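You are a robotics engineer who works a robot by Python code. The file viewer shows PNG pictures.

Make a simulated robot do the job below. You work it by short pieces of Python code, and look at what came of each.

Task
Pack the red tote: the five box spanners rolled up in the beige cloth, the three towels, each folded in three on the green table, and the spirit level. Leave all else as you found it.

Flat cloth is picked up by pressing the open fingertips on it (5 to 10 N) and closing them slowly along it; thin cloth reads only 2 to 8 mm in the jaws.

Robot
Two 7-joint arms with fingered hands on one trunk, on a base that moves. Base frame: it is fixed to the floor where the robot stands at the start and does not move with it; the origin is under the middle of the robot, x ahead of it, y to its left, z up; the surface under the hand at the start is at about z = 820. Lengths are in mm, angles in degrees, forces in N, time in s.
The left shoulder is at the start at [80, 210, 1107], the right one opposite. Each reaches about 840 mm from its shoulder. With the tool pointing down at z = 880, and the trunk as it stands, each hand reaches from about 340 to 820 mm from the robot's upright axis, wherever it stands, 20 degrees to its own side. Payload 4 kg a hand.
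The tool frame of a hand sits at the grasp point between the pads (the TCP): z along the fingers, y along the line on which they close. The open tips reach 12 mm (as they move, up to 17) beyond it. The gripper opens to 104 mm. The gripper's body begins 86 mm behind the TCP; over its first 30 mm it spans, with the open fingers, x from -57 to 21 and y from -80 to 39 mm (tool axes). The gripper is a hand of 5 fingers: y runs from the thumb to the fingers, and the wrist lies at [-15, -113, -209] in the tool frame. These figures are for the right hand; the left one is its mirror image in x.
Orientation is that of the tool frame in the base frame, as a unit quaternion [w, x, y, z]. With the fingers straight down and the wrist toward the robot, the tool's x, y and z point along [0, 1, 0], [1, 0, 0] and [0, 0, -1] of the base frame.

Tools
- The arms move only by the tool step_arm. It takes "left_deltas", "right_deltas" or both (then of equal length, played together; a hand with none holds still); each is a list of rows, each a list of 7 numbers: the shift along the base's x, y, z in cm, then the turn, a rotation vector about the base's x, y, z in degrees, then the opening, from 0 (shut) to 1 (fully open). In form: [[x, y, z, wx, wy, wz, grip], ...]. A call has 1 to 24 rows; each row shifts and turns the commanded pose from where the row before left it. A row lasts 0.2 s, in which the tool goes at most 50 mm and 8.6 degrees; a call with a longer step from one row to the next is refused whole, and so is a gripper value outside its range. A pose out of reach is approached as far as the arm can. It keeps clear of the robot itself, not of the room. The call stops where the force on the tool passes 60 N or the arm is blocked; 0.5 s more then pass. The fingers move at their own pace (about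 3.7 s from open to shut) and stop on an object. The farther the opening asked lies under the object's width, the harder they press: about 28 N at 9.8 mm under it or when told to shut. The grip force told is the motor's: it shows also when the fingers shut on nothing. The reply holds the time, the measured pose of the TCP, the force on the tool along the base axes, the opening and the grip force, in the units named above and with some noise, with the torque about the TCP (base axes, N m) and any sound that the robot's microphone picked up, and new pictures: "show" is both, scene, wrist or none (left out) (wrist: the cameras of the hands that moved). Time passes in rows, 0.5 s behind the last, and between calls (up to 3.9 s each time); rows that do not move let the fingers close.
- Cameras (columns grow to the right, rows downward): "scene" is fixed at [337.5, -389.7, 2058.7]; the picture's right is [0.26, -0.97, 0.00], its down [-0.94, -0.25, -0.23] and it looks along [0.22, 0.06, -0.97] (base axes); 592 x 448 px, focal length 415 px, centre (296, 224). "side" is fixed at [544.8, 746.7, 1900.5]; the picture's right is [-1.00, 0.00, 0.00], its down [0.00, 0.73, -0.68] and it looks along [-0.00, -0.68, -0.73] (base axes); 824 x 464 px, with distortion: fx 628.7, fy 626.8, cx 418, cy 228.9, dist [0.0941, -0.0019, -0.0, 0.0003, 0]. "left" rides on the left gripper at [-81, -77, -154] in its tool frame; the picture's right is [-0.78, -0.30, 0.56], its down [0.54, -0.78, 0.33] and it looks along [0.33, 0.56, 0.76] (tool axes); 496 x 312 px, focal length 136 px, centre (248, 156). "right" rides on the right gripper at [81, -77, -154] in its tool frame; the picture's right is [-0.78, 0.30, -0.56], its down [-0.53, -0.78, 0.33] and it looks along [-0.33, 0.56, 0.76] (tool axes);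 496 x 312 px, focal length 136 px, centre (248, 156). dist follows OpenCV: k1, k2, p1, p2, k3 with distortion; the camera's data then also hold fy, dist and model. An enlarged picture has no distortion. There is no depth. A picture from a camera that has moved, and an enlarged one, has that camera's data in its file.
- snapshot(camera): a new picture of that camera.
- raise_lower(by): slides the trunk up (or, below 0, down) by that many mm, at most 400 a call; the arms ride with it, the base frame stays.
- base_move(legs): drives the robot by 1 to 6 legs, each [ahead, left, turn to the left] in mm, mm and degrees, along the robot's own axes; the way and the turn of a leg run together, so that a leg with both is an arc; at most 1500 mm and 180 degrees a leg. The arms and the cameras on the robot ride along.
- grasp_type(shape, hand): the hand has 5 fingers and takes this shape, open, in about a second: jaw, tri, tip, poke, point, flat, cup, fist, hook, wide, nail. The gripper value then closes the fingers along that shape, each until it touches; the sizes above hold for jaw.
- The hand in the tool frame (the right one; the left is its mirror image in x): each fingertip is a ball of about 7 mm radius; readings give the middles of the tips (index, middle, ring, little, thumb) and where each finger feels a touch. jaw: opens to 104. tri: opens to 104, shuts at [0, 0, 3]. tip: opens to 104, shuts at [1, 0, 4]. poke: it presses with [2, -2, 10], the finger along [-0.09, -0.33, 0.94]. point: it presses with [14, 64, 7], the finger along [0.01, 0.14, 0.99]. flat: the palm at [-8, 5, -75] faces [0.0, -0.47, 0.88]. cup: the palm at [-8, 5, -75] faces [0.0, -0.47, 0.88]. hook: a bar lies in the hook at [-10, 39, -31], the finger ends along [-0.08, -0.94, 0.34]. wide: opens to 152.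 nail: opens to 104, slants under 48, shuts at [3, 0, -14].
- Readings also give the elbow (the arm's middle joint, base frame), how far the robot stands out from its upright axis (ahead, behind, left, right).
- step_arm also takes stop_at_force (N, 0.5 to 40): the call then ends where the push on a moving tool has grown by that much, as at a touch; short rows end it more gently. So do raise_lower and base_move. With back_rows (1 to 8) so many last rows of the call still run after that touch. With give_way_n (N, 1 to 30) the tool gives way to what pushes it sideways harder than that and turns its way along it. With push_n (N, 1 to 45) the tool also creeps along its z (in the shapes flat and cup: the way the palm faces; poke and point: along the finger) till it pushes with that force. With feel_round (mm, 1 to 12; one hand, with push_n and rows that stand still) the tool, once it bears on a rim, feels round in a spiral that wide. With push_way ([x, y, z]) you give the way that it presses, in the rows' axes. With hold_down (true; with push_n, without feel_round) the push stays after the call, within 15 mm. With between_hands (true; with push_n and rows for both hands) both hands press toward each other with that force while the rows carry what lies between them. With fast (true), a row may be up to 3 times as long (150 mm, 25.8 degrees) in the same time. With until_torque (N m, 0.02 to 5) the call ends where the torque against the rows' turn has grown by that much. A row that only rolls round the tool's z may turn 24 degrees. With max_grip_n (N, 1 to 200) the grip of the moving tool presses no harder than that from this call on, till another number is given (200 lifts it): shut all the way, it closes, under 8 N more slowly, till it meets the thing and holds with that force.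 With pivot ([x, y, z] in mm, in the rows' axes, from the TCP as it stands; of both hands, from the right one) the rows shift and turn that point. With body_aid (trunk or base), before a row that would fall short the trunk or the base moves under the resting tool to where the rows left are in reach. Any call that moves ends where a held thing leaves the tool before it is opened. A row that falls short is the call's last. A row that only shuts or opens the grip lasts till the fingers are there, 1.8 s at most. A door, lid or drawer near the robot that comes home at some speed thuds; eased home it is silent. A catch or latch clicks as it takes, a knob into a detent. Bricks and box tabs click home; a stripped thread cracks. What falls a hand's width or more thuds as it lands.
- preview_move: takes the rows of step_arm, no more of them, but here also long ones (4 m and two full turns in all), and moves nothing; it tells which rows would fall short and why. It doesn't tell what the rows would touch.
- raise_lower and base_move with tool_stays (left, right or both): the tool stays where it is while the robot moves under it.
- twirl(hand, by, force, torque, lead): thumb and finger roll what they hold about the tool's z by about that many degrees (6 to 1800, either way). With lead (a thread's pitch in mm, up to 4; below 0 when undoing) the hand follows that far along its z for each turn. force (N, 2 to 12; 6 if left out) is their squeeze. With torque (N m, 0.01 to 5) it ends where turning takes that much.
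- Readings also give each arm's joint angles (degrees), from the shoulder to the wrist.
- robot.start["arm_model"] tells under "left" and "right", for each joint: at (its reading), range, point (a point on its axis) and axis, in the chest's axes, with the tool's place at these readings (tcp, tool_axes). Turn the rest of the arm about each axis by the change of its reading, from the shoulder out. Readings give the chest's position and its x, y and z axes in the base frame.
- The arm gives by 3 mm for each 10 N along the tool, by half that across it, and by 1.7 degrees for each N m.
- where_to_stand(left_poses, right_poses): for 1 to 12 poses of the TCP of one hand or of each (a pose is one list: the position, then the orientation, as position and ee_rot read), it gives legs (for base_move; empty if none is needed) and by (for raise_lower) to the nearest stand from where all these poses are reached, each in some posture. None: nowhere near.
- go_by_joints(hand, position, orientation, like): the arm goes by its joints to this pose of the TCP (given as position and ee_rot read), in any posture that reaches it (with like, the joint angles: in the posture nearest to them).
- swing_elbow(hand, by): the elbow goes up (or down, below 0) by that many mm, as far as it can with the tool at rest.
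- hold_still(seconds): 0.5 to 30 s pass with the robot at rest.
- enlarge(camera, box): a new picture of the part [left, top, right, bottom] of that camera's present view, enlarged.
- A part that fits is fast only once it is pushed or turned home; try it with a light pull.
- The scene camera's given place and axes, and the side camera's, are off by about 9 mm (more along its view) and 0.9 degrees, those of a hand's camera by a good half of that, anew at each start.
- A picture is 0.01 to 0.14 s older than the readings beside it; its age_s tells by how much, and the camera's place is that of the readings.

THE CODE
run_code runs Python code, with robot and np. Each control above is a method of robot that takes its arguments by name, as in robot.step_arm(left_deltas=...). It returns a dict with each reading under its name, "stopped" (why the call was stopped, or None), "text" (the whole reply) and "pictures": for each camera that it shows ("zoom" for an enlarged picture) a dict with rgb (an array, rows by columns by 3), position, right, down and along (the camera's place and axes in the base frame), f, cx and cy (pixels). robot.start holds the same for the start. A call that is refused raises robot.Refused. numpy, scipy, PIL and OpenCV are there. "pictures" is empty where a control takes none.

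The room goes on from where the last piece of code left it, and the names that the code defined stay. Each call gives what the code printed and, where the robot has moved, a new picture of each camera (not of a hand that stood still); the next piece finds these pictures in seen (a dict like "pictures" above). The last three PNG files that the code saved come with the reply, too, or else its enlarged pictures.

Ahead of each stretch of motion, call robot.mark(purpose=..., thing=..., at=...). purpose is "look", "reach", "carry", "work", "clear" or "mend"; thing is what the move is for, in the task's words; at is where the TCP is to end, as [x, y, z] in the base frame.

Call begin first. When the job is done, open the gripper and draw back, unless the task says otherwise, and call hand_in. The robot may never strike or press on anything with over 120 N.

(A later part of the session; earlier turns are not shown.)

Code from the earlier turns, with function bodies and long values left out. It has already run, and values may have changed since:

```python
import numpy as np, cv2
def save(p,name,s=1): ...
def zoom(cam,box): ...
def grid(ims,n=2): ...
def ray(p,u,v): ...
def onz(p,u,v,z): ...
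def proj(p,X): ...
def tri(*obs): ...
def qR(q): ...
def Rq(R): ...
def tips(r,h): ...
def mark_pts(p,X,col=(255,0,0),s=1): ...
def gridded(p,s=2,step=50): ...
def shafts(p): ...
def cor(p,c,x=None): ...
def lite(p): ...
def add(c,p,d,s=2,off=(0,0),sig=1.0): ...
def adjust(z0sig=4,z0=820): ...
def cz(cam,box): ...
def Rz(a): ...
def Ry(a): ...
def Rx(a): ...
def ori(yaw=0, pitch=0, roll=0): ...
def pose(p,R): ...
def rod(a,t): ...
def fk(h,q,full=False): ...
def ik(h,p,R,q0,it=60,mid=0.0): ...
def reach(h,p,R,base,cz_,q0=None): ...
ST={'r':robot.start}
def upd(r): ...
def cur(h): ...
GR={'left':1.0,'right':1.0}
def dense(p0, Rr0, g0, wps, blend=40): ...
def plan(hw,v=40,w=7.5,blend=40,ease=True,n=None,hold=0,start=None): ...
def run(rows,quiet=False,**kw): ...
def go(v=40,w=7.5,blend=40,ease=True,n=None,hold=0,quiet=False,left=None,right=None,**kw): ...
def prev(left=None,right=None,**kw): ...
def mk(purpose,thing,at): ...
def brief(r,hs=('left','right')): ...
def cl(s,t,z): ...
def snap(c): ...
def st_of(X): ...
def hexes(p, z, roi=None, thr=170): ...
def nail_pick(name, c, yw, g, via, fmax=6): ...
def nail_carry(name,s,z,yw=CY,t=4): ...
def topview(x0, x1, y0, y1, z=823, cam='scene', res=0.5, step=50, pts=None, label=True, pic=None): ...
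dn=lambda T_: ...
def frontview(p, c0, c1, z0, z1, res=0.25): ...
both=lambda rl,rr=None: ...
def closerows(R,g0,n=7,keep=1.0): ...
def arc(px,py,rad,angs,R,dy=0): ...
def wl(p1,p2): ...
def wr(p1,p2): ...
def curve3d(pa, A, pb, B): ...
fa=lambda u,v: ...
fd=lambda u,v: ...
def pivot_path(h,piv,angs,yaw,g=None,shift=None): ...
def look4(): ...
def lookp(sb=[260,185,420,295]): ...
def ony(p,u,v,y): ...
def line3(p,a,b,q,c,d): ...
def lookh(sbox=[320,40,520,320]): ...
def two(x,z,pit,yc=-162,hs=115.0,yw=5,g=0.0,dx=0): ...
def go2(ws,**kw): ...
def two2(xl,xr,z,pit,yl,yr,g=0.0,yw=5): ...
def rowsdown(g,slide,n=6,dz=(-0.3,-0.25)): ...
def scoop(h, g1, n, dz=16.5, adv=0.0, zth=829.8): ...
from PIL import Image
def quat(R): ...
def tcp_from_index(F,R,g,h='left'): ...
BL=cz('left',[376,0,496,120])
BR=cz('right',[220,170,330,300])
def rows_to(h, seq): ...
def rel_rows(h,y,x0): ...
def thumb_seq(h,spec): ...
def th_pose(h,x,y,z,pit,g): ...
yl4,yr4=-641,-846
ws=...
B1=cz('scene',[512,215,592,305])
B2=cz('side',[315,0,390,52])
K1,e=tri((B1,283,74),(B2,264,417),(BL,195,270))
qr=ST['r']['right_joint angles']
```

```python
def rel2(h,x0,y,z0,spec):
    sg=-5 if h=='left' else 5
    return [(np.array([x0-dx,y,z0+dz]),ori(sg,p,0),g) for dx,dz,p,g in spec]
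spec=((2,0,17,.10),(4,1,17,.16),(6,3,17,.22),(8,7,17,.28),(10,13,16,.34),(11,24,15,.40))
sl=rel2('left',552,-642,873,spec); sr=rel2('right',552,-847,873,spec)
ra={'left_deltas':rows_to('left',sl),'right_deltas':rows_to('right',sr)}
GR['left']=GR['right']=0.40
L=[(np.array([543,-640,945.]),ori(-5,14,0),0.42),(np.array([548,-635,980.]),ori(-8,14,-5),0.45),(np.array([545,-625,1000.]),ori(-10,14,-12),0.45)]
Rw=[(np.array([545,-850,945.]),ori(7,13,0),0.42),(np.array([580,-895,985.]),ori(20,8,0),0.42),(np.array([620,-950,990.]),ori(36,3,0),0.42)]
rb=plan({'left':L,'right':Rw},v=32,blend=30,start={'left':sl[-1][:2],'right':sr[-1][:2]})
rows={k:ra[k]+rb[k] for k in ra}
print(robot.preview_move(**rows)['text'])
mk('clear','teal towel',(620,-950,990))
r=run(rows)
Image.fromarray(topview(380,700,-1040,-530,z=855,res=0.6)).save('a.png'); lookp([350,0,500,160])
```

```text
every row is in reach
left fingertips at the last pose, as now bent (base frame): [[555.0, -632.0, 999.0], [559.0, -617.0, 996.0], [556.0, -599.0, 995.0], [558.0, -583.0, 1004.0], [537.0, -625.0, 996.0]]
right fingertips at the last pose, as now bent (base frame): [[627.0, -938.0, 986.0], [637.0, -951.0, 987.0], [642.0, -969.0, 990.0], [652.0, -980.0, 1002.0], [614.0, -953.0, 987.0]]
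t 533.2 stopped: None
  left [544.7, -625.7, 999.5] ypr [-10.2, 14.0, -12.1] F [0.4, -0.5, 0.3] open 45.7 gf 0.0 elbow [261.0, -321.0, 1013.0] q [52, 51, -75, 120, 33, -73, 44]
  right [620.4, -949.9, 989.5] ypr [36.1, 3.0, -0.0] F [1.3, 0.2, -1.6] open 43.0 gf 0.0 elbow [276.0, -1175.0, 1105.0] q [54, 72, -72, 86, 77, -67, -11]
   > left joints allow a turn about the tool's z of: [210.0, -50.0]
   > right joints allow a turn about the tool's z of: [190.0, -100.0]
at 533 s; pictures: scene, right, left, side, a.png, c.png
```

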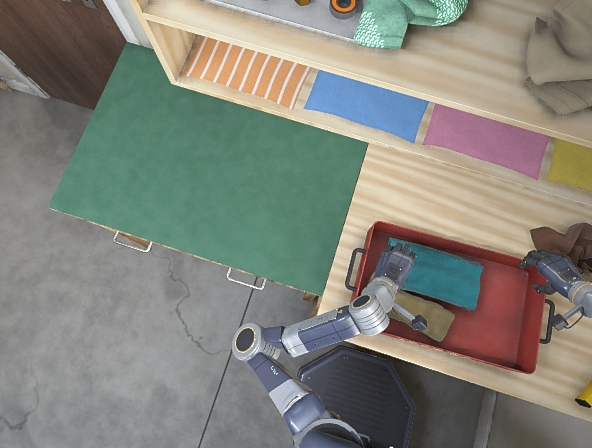

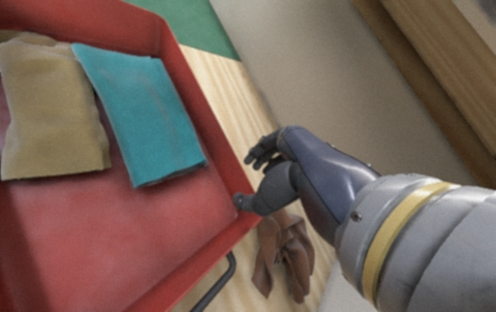

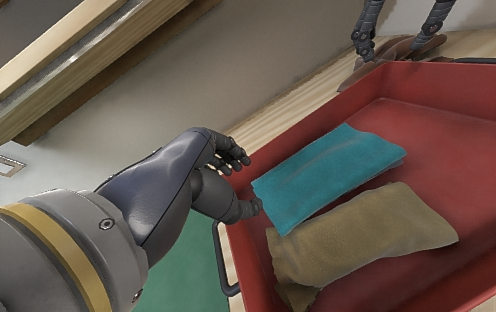

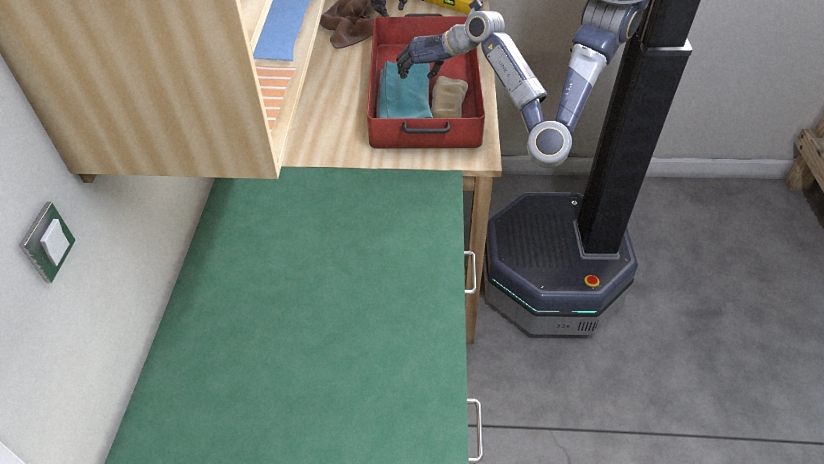

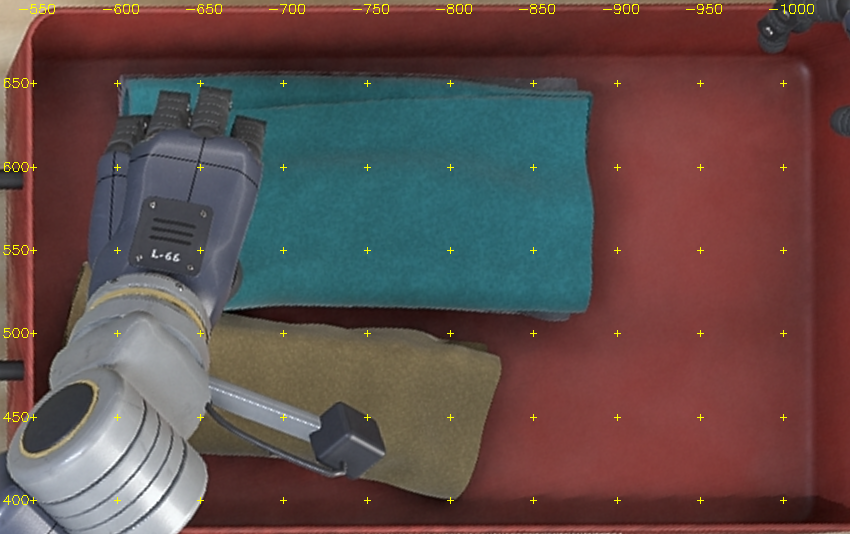

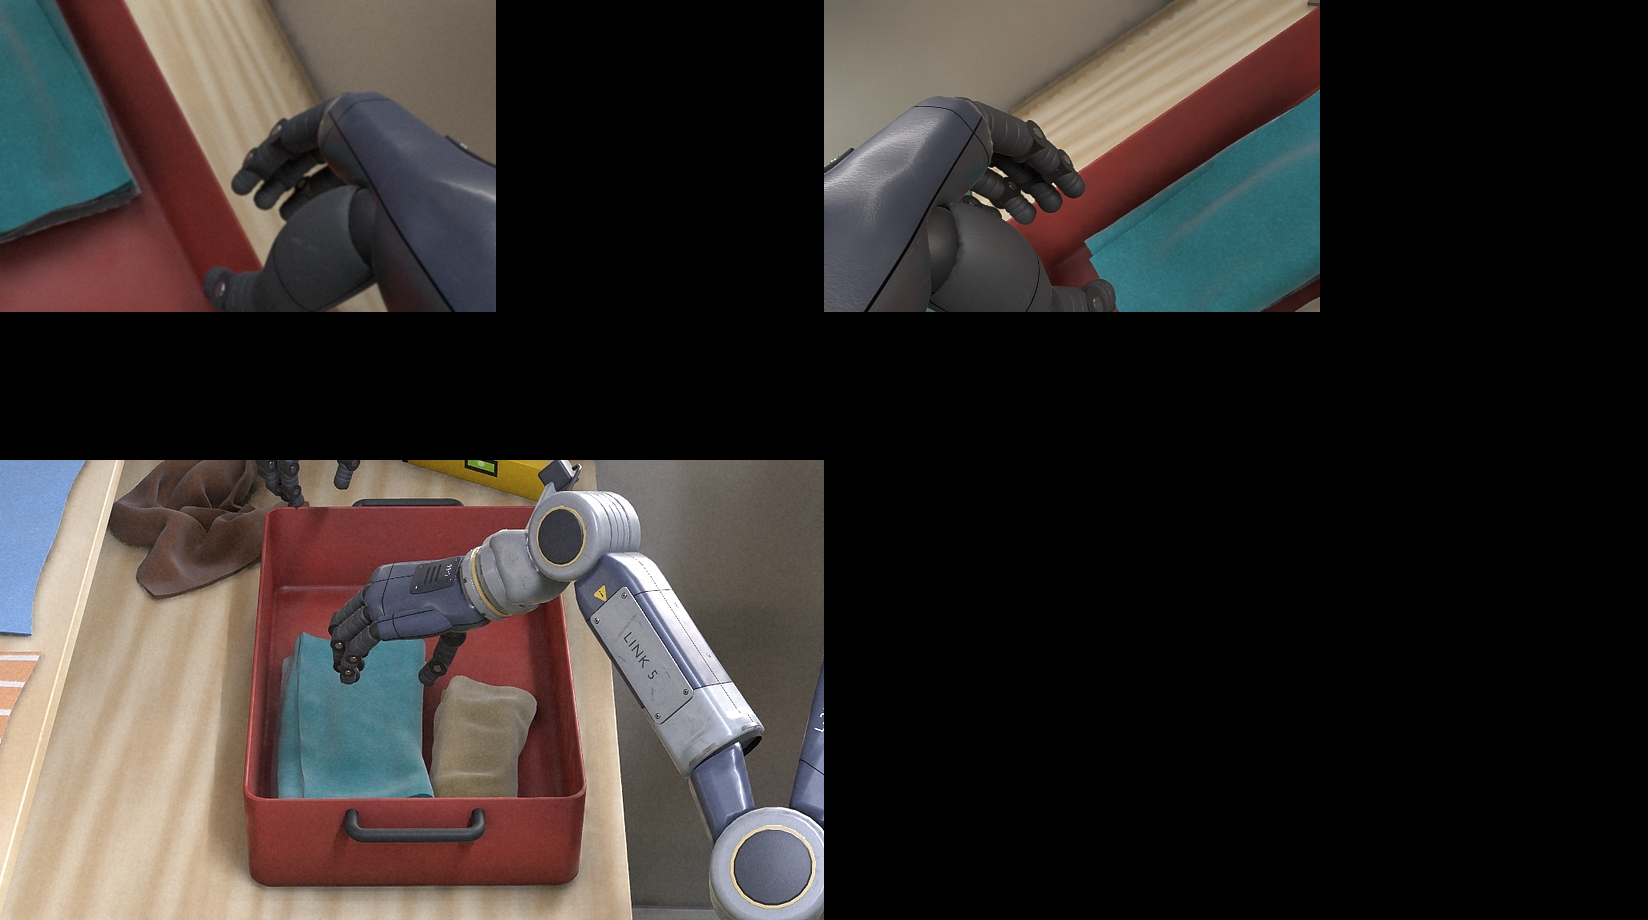

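```python
Rb=ori(62,-4,0); Pb=np.array([799.5,-1031,846.])
mk('reach','brown towel',Pb)
r=upd(robot.base_move(legs=[[129,-48,0]])); print(r['robot x, y, heading'],r['stopped'],cur('right')[0])
Rw=[(np.array([790,-1025,935.]),ori(54,-2,0),0.42),(Pb+[0,0,25],Rb,0.42),(Pb,Rb,0.42)]
prev(right=Rw,v=30)
r=go(right=Rw,v=30,blend=30,hold=1); print(tips(r,'right').round())
A1=cz('side',[315,0,390,60]); A2=cz('right',[180,110,320,260]); Image.fromarray(gridded(A1,2)).save('a.png'); Image.fromarray(gridded(A2,2)).save('b.png')
```

```text
[175.0, -772.6, -0.5] None [ 746.5 -998.3  989.5]
7 rows: every row is in reach
right fingertips at the last pose, as now bent (base frame): [[807.0, -1004.0, 840.0], [823.0, -1011.0, 840.0], [838.0, -1019.0, 844.0], [852.0, -1023.0, 856.0], [786.0, -1057.0, 845.0]]
t 537.5 stopped: None
  right [800.2, -1031.3, 846.7] ypr [61.8, -4.0, -0.2] F [-0.2, 0.1, -0.2] open 43.0 gf 0.0 elbow [465.0, -1157.0, 1081.0] q [35, 67, -70, 42, 90, -69, -66]
   > right joints allow a turn about the tool's z of: [170.0, -20.0]
[[  808. -1004.   841.]
 [  823. -1011.   840.]
 [  839. -1019.   844.]
 [  852. -1024.   857.]
 [  786. -1057.   846.]]
at 538 s; pictures: scene, right, left, side, a.png, b.png
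```

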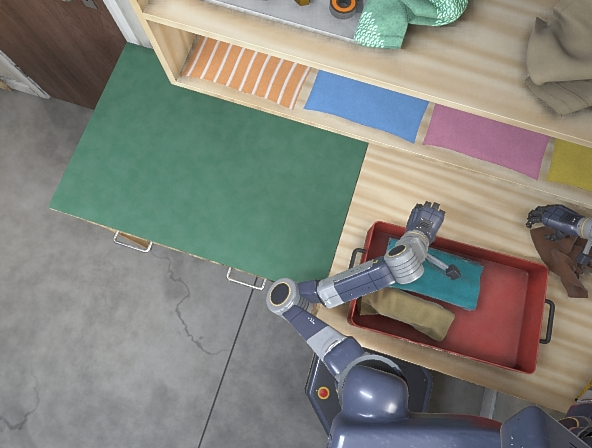

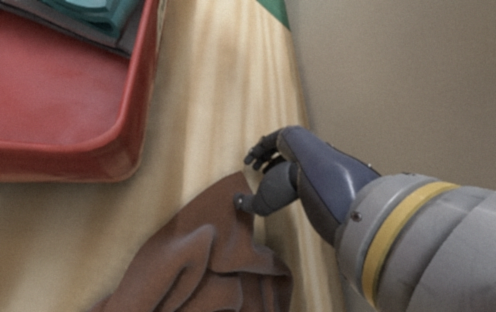

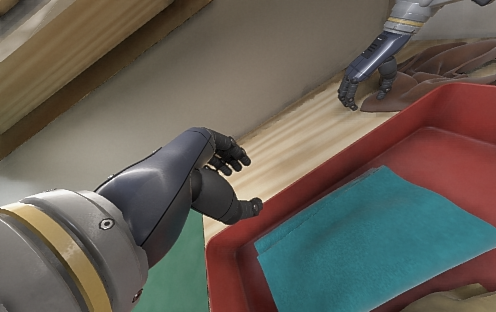

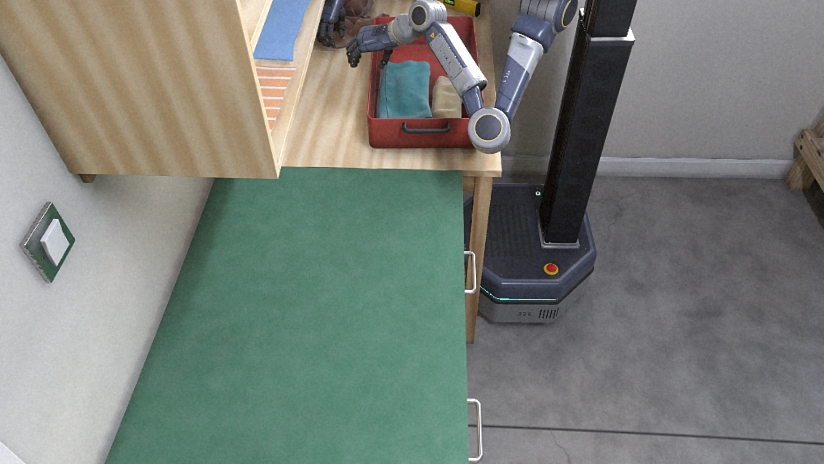

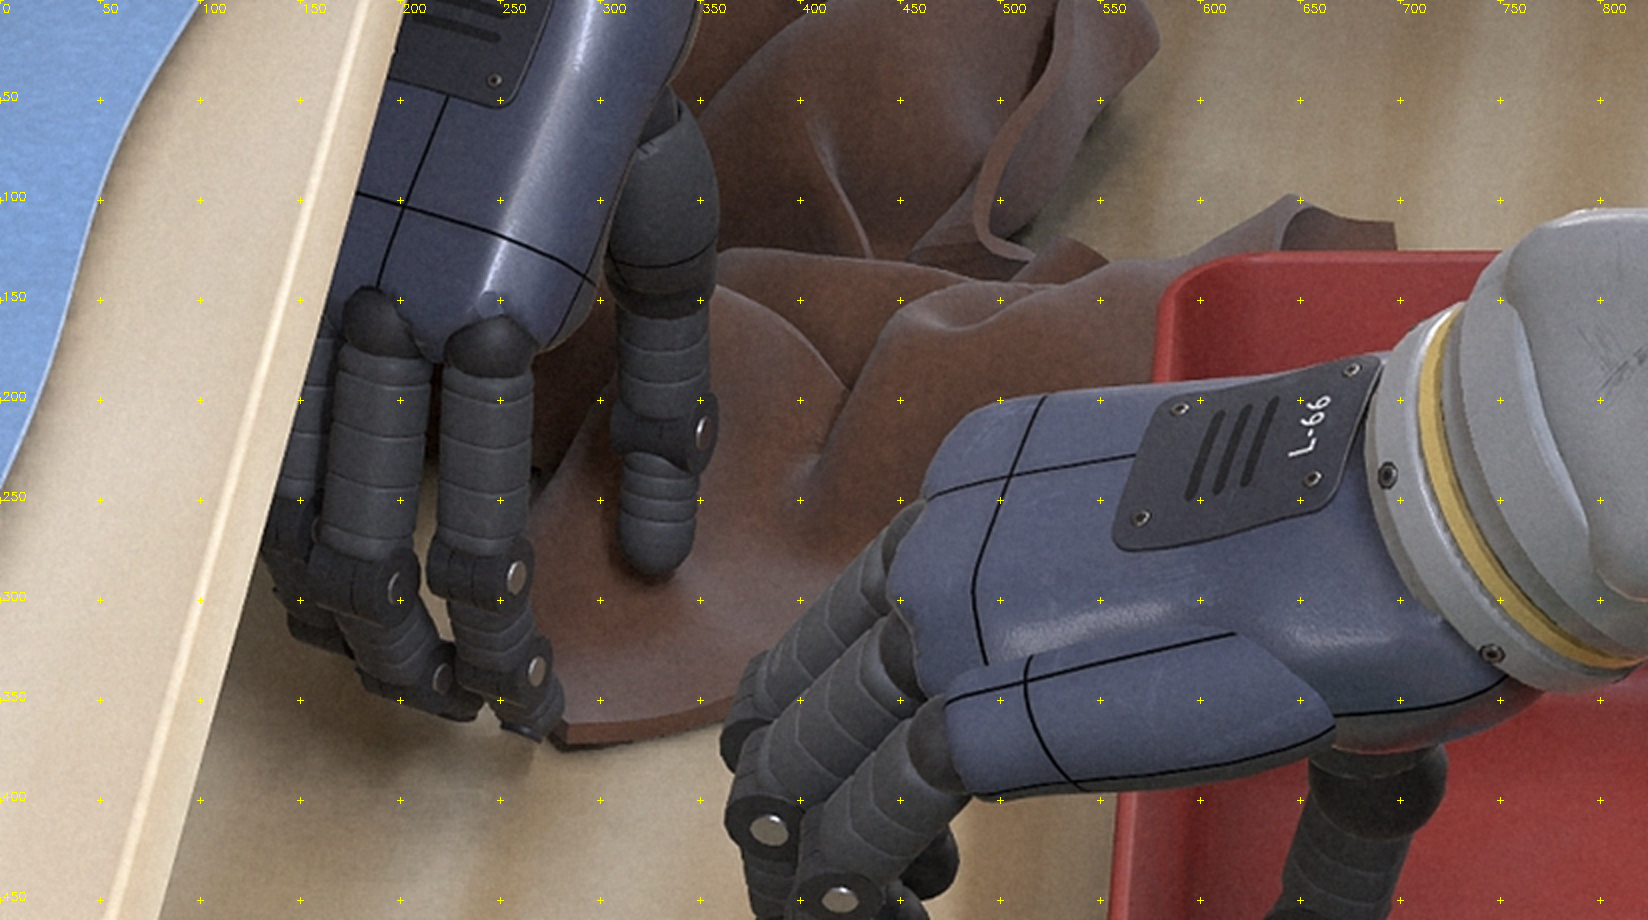

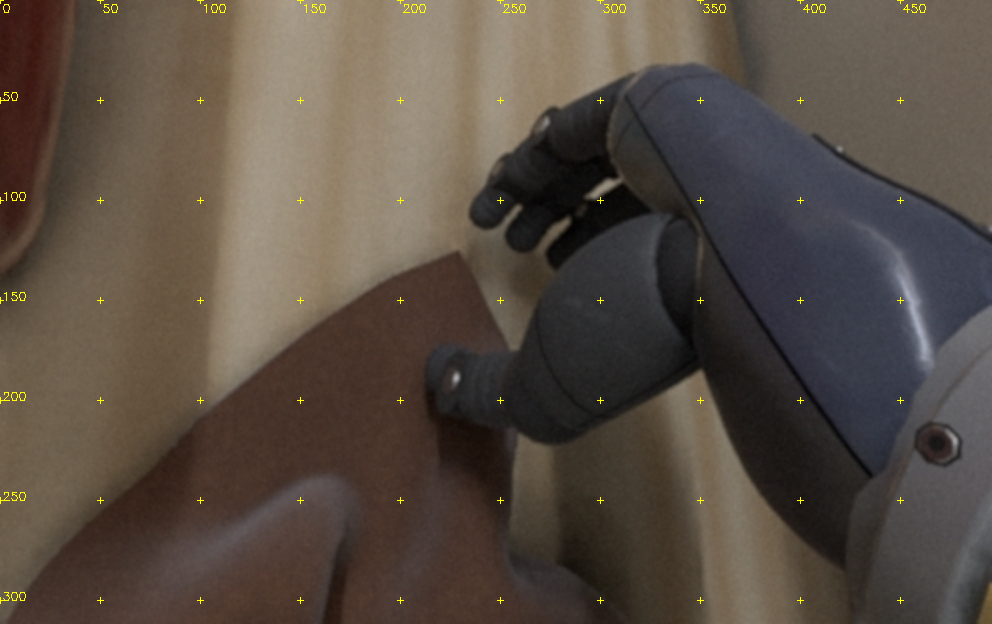

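```python
p,R=cur('right'); Rb=ori(62,-2.5,0)
seq=[(np.array([799.5,-1031,840.]),Rb,0.42),(np.array([799.5,-1031,835.]),Rb,0.42)]
rw=rows_to('right',seq)+[[0,0,0,0,0,0,0.42]]*3+[[0,0,0,0,0,0,float(g)] for g in np.linspace(0.42,0,9)[1:]]+[[0,0,0,0,0,0,0]]
mk('reach','brown towel',(799.5,-1031,834))
r=run({'right_deltas':rw},push_n=5,max_grip_n=20); print(tips(r,'right').round())
A1=cz('side',[315,10,370,55]); A2=cz('right',[180,110,320,260]); A3=cz('left',[320,50,420,130]); Image.fromarray(grid([A2['rgb'],A3['rgb'],A1['rgb']])).save('c.png')
```

```text
t 542.6 stopped: None
  right [799.5, -1031.1, 832.9] ypr [62.3, -2.2, -0.1] F [1.2, -1.2, 6.7] open 8.4 gf 19.9 elbow [462.0, -1153.0, 1072.0] q [35, 65, -68, 39, 91, -68, -70]
   > left_mean force: [2.3, 0.55, 0.04]
   > right_mean force: [-0.01, -0.52, 5.31]
   > right_touch: [[9.3, 12.1, 11.4], -, -, -, -]
   > right joints allow a turn about the tool's z of: [170.0, -20.0]
[[  800. -1019.   828.]
 [  813. -1027.   830.]
 [  828. -1037.   833.]
 [  841. -1042.   844.]
 [  795. -1035.   832.]]
at 543 s; pictures: scene, right, side, c.png
```

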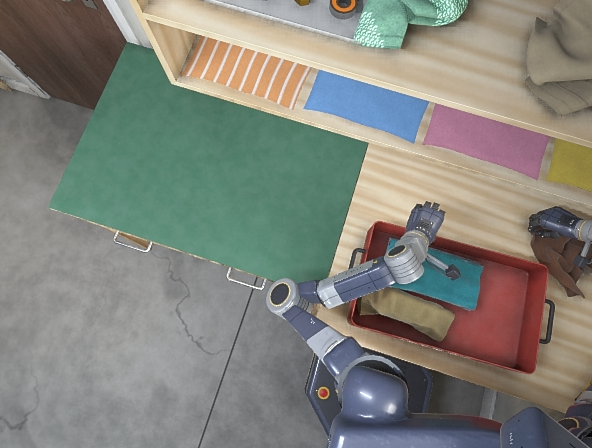

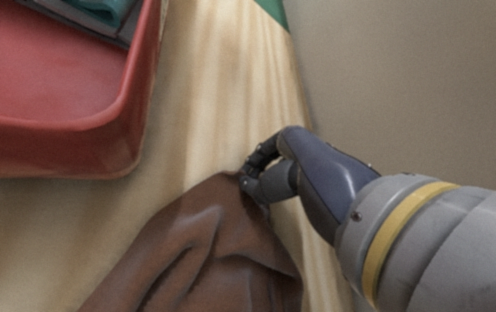

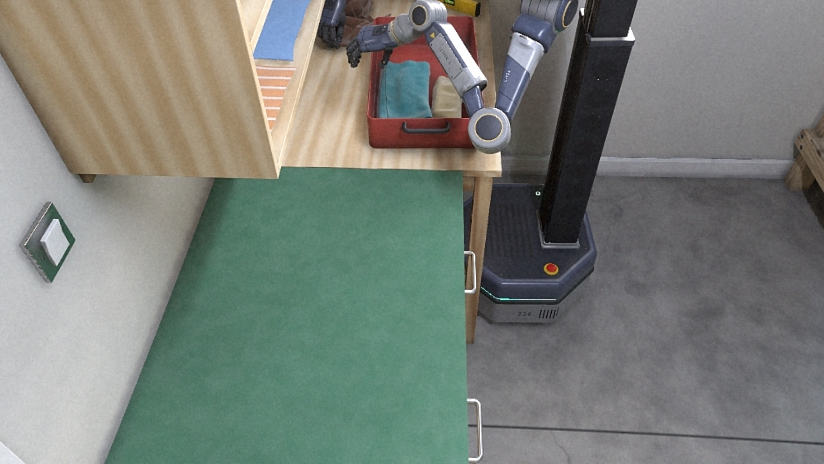

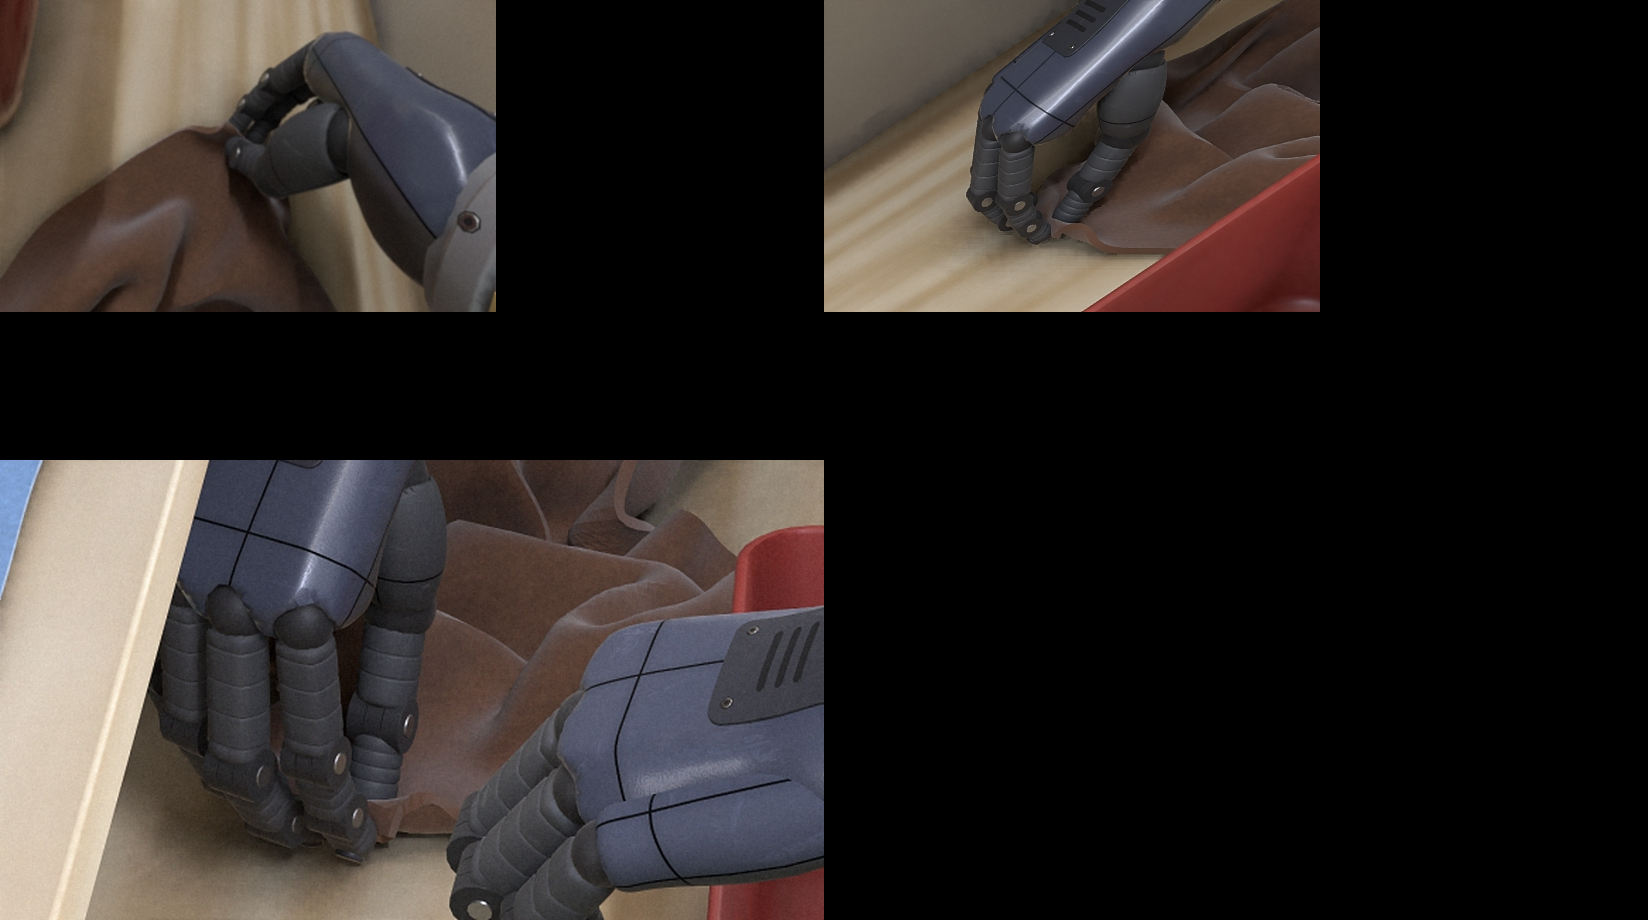

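```python
Rw=[(np.array([806,-1025,880.]),ori(58,0,0),0),(np.array([845,-985,975.]),ori(35,16,0),0),(np.array([890,-900,1050.]),ori(12,35,0),0)]
prev(right=Rw,v=26)
mk('carry','brown towel',(890,-900,1050))
r=go(right=Rw,v=26)
Image.fromarray(grid([cz('right',[150,110,320,280])['rgb'],cz('left',[260,20,460,160])['rgb'],cz('side',[280,0,440,100])['rgb']])).save('c.png')
```

```text
12 rows: every row is in reach
right fingertips at the last pose, as now bent (base frame): [[900.0, -892.0, 1050.0], [902.0, -909.0, 1051.0], [901.0, -927.0, 1051.0], [899.0, -941.0, 1062.0], [885.0, -899.0, 1043.0]]
t 545.5 stopped: None
  right [889.2, -900.2, 1047.2] ypr [11.6, 34.7, 0.4] F [1.6, -1.0, -1.9] open 4.2 gf 19.7 elbow [461.0, -1131.0, 1045.0] q [31, 60, -61, 81, 21, -44, 32]
   > right joints allow a turn about the tool's z of: [150.0, -30.0]
at 547 s; pictures: scene, right, side, c.png
```

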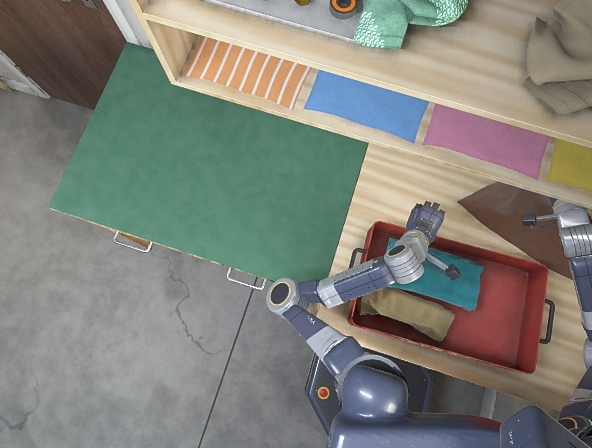

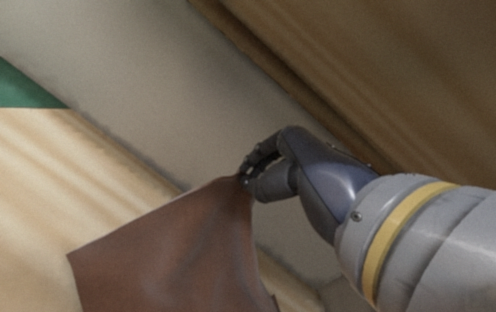

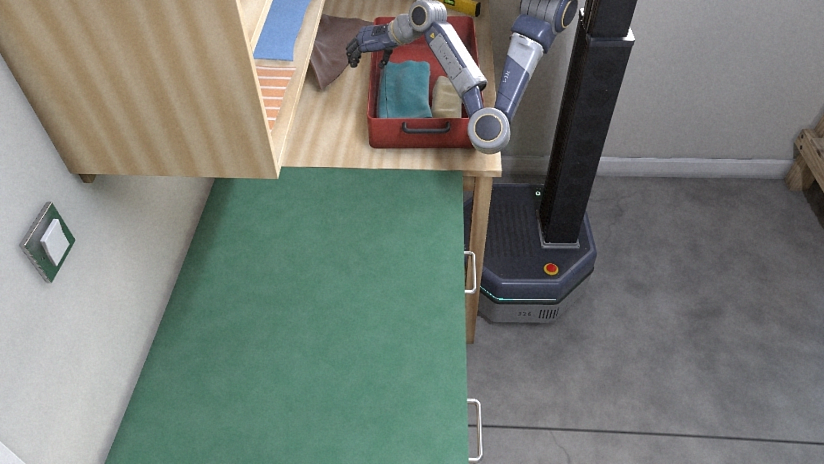

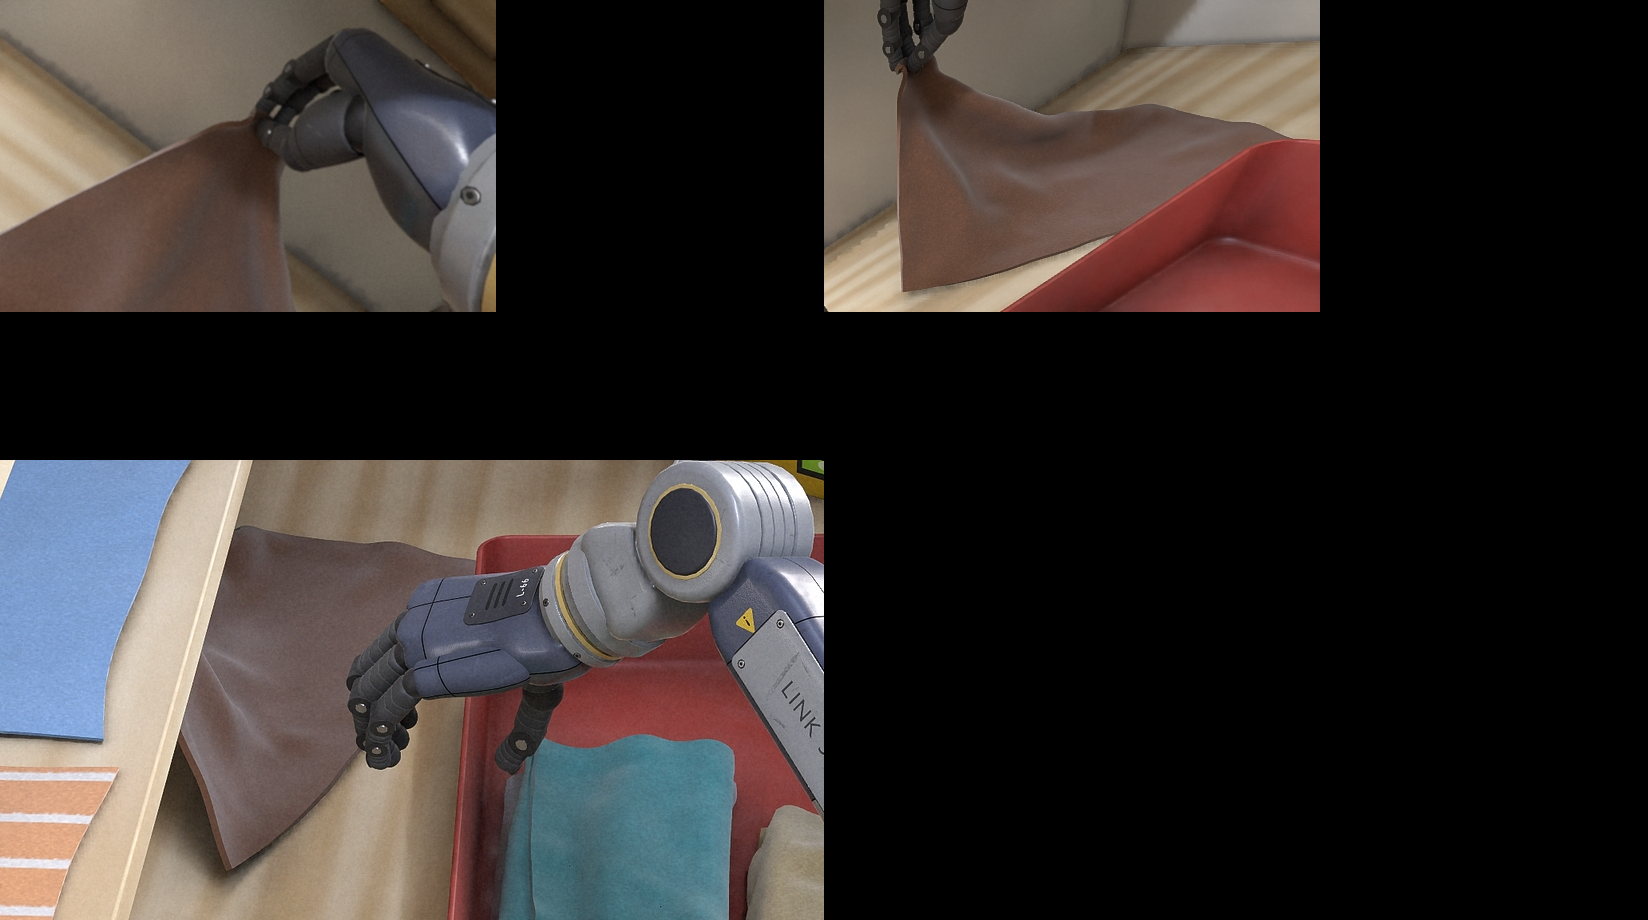

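```python
A2=cz('right',[215,145,285,215]); A3=cz('left',[250,20,320,80]); print(ST['r']['right_fingertips'])
Image.fromarray(grid([cv2.resize(A2['rgb'],None,fx=2,fy=2),cv2.resize(A3['rgb'],None,fx=2,fy=2)],1)).save('c.png')
Image.fromarray(topview(600,1000,-1250,-750,z=825,res=0.7)).save('a.png')
```

```text
[[8.0, 12.2, 5.0], [-10.5, 10.7, 5.2], [-27.2, 3.6, 0.0], [-42.1, 5.3, -11.5], [0.0, -4.2, 1.3]]
at 547 s; pictures: c.png, a.png
```

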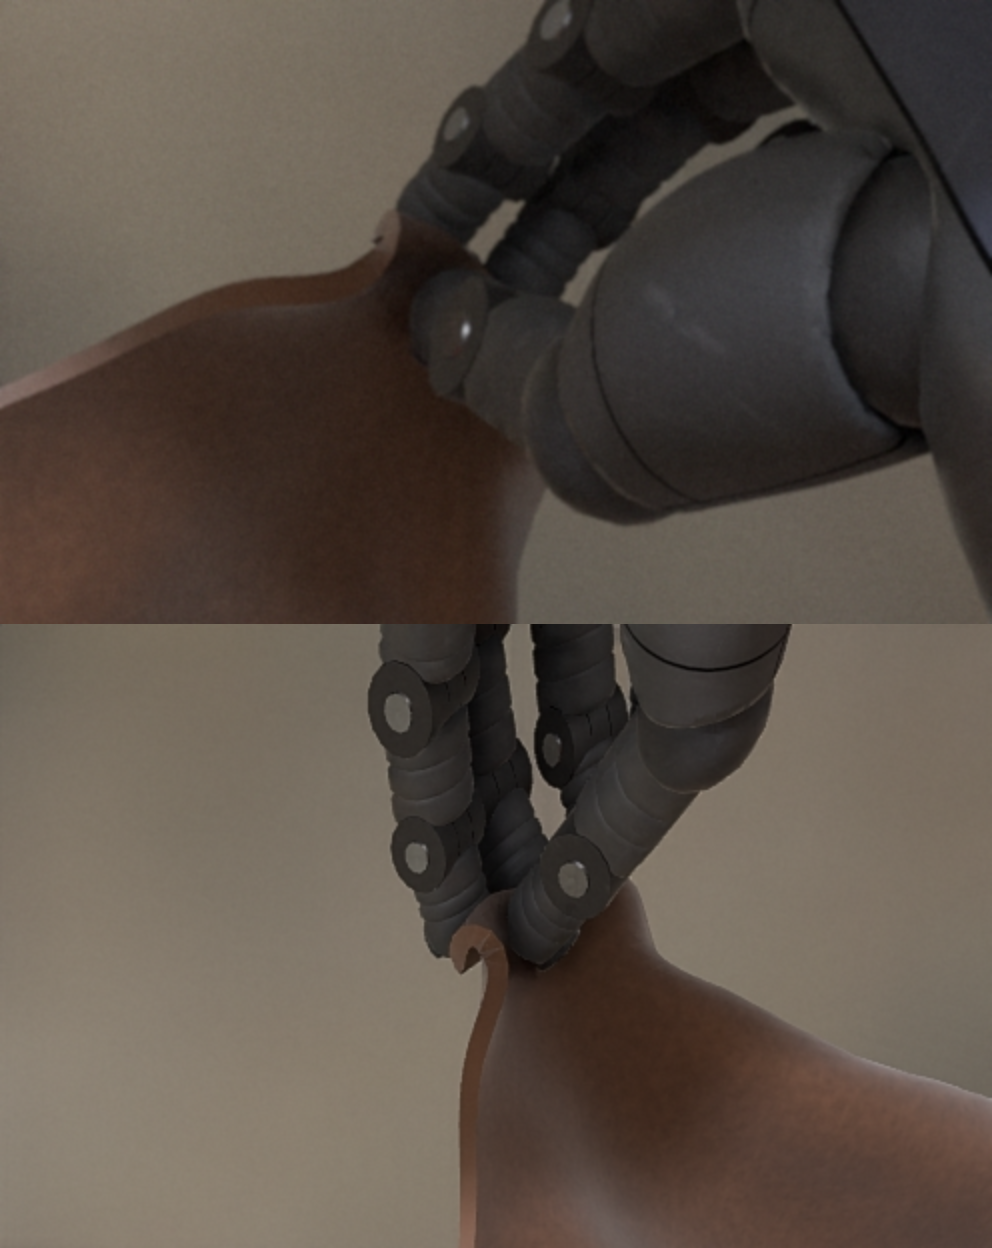

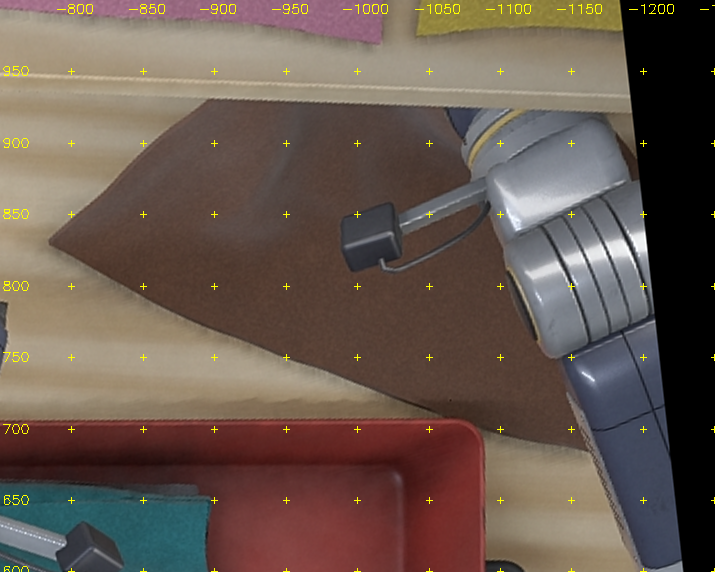

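```python
mk('carry','brown towel',(812,-285,1050))
r=upd(robot.base_move(legs=[[-123,74,0.5],[0,424,0],[50,112,0]])); brief(r,['left','right']); print(r['robot x, y, heading'])
Image.fromarray(grid([snap('right')['rgb'],snap('left')['rgb'],cz('side',[240,60,440,300])['rgb']])).save('c.png')
```

```text
t 551.7 stopped: None
  left [596.6, -53.2, 999.5] ypr [-8.6, 14.0, -12.1] F [0.0, -1.6, 1.6] open 45.7 gf 0.0 elbow [304.0, 243.0, 1013.0] q [52, 51, -74, 120, 34, -74, 44]
  right [821.3, -274.4, 1047.2] ypr [13.2, 34.7, 0.3] F [1.3, -0.6, -1.6] open 4.2 gf 20.3 elbow [399.0, -516.0, 1045.0] q [31, 60, -61, 81, 21, -44, 32]
[105.1, -169.2, 0.8]
at 552 s; pictures: scene, right, left, side, c.png
```

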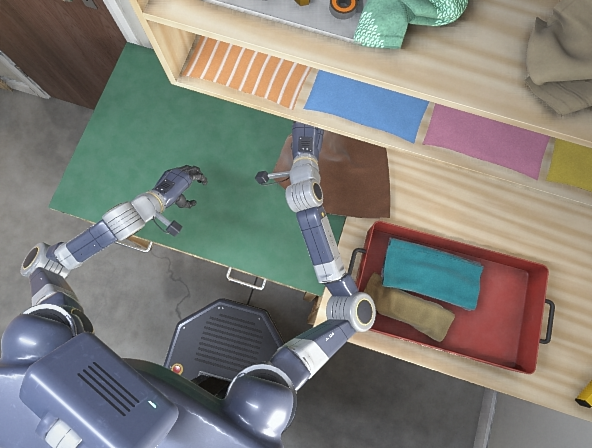

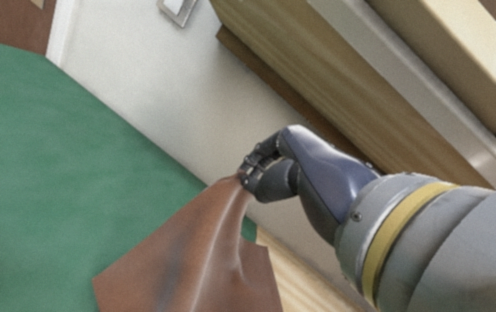

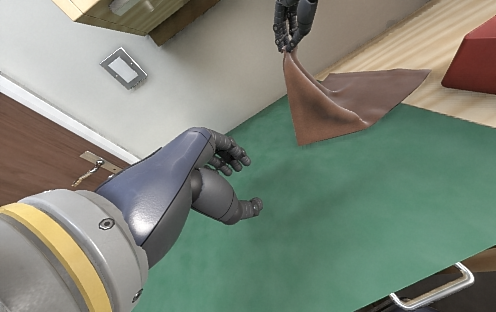

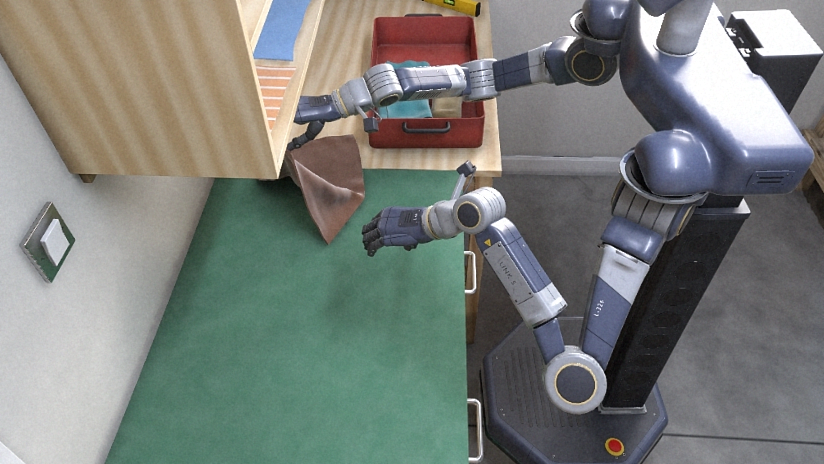

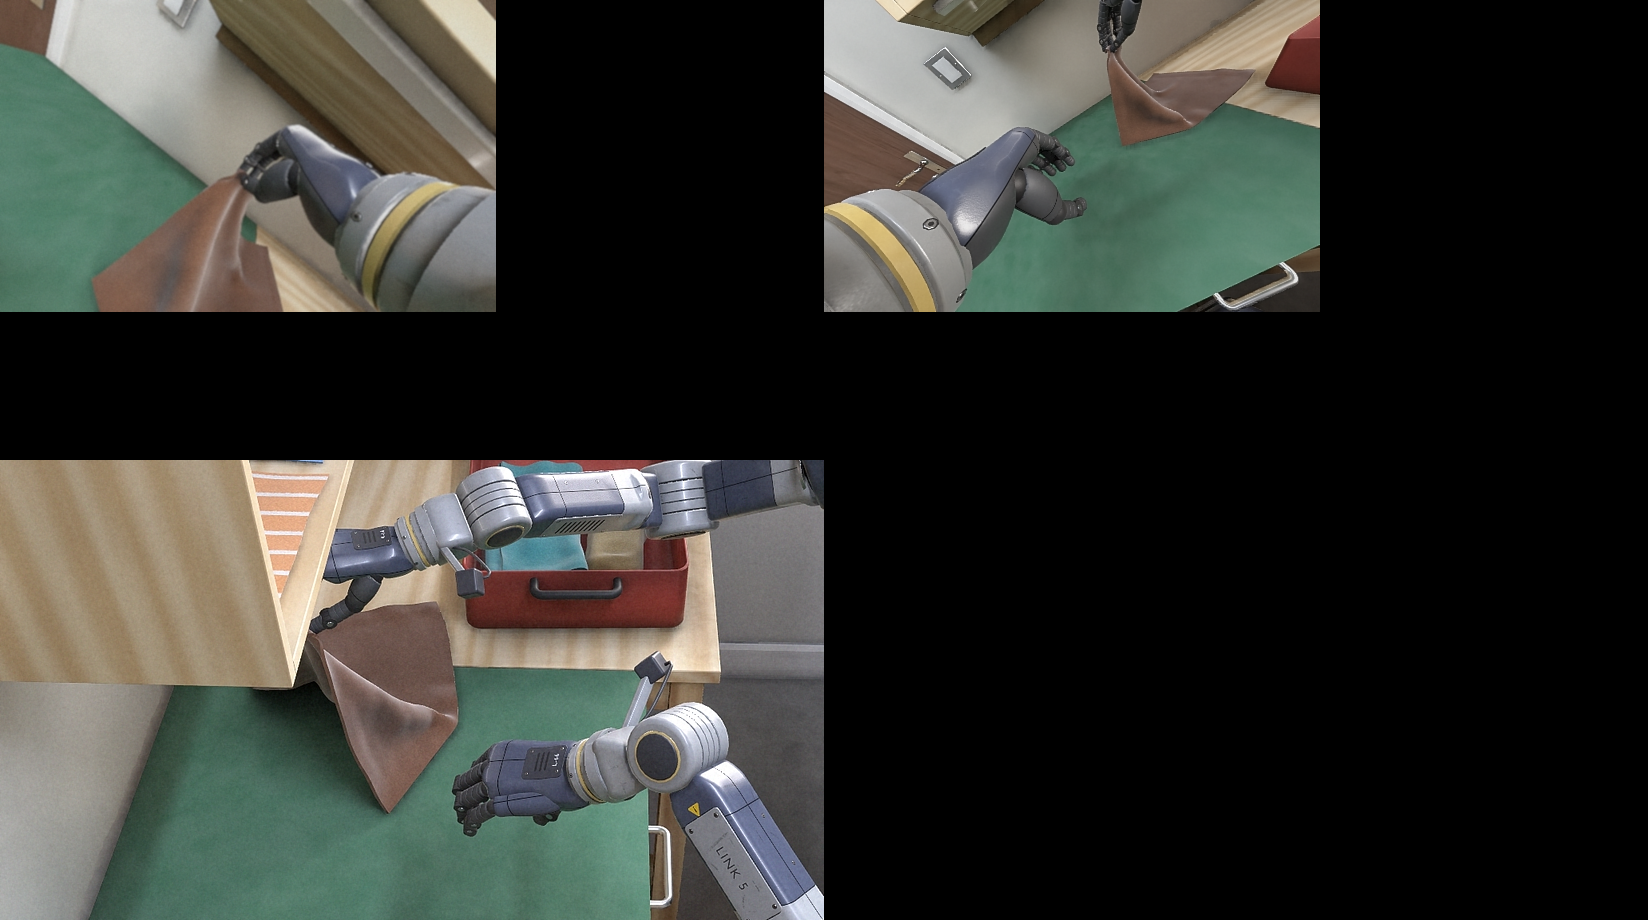

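```python
Rw=[(np.array([715,-240,1090.]),ori(12,34,4),0),(np.array([622,-240,1190.]),ori(10,32,10),0),(np.array([590,-262,1285.]),ori(8,32,15),0)]
L=[(np.array([570,-45,1010.]),ori(-8,13,-32),0.42),(np.array([555,-45,1022.]),ori(-6,11,-52),0.4),(np.array([550,-55,1035.]),ori(-5,10,-70),0.38)]
prev(left=L,right=Rw,v=28)
mk('carry','brown towel',(590,-262,1285))
r=go(left=L,right=Rw,v=28,hold=2)
lookh()
```

```text
14 rows: every row is in reach
left fingertips at the last pose, as now bent (base frame): [[578.0, -64.0, 1044.0], [581.0, -58.0, 1028.0], [585.0, -49.0, 1014.0], [591.0, -33.0, 1005.0], [519.0, -56.0, 1028.0]]
right fingertips at the last pose, as now bent (base frame): [[600.0, -252.0, 1289.0], [604.0, -270.0, 1284.0], [601.0, -289.0, 1281.0], [600.0, -305.0, 1289.0], [587.0, -263.0, 1282.0]]
t 555.2 stopped: None
  left [549.6, -55.4, 1034.7] ypr [-5.2, 9.9, -69.8] F [0.9, 2.3, 0.9] open 39.7 gf 0.1 elbow [180.0, 167.0, 929.0] q [81, 24, -72, 110, 90, -63, 14]
  right [590.1, -262.5, 1285.2] ypr [8.1, 32.2, 14.8] F [1.5, -0.2, -2.3] open 4.2 gf 19.8 elbow [435.0, -538.0, 1155.1] q [32, 84, -31, 116, 52, -98, 48]
   > left_mean force: [0.95, 2.11, 0.82]
   > right_mean force: [1.67, -0.45, -2.09]
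   > left joints allow a turn about the tool's z of: [170.0, -190.0]
   > right joints allow a turn about the tool's z of: [40.0, -140.0]
at 557 s; pictures: scene, right, left, side, b.png
```

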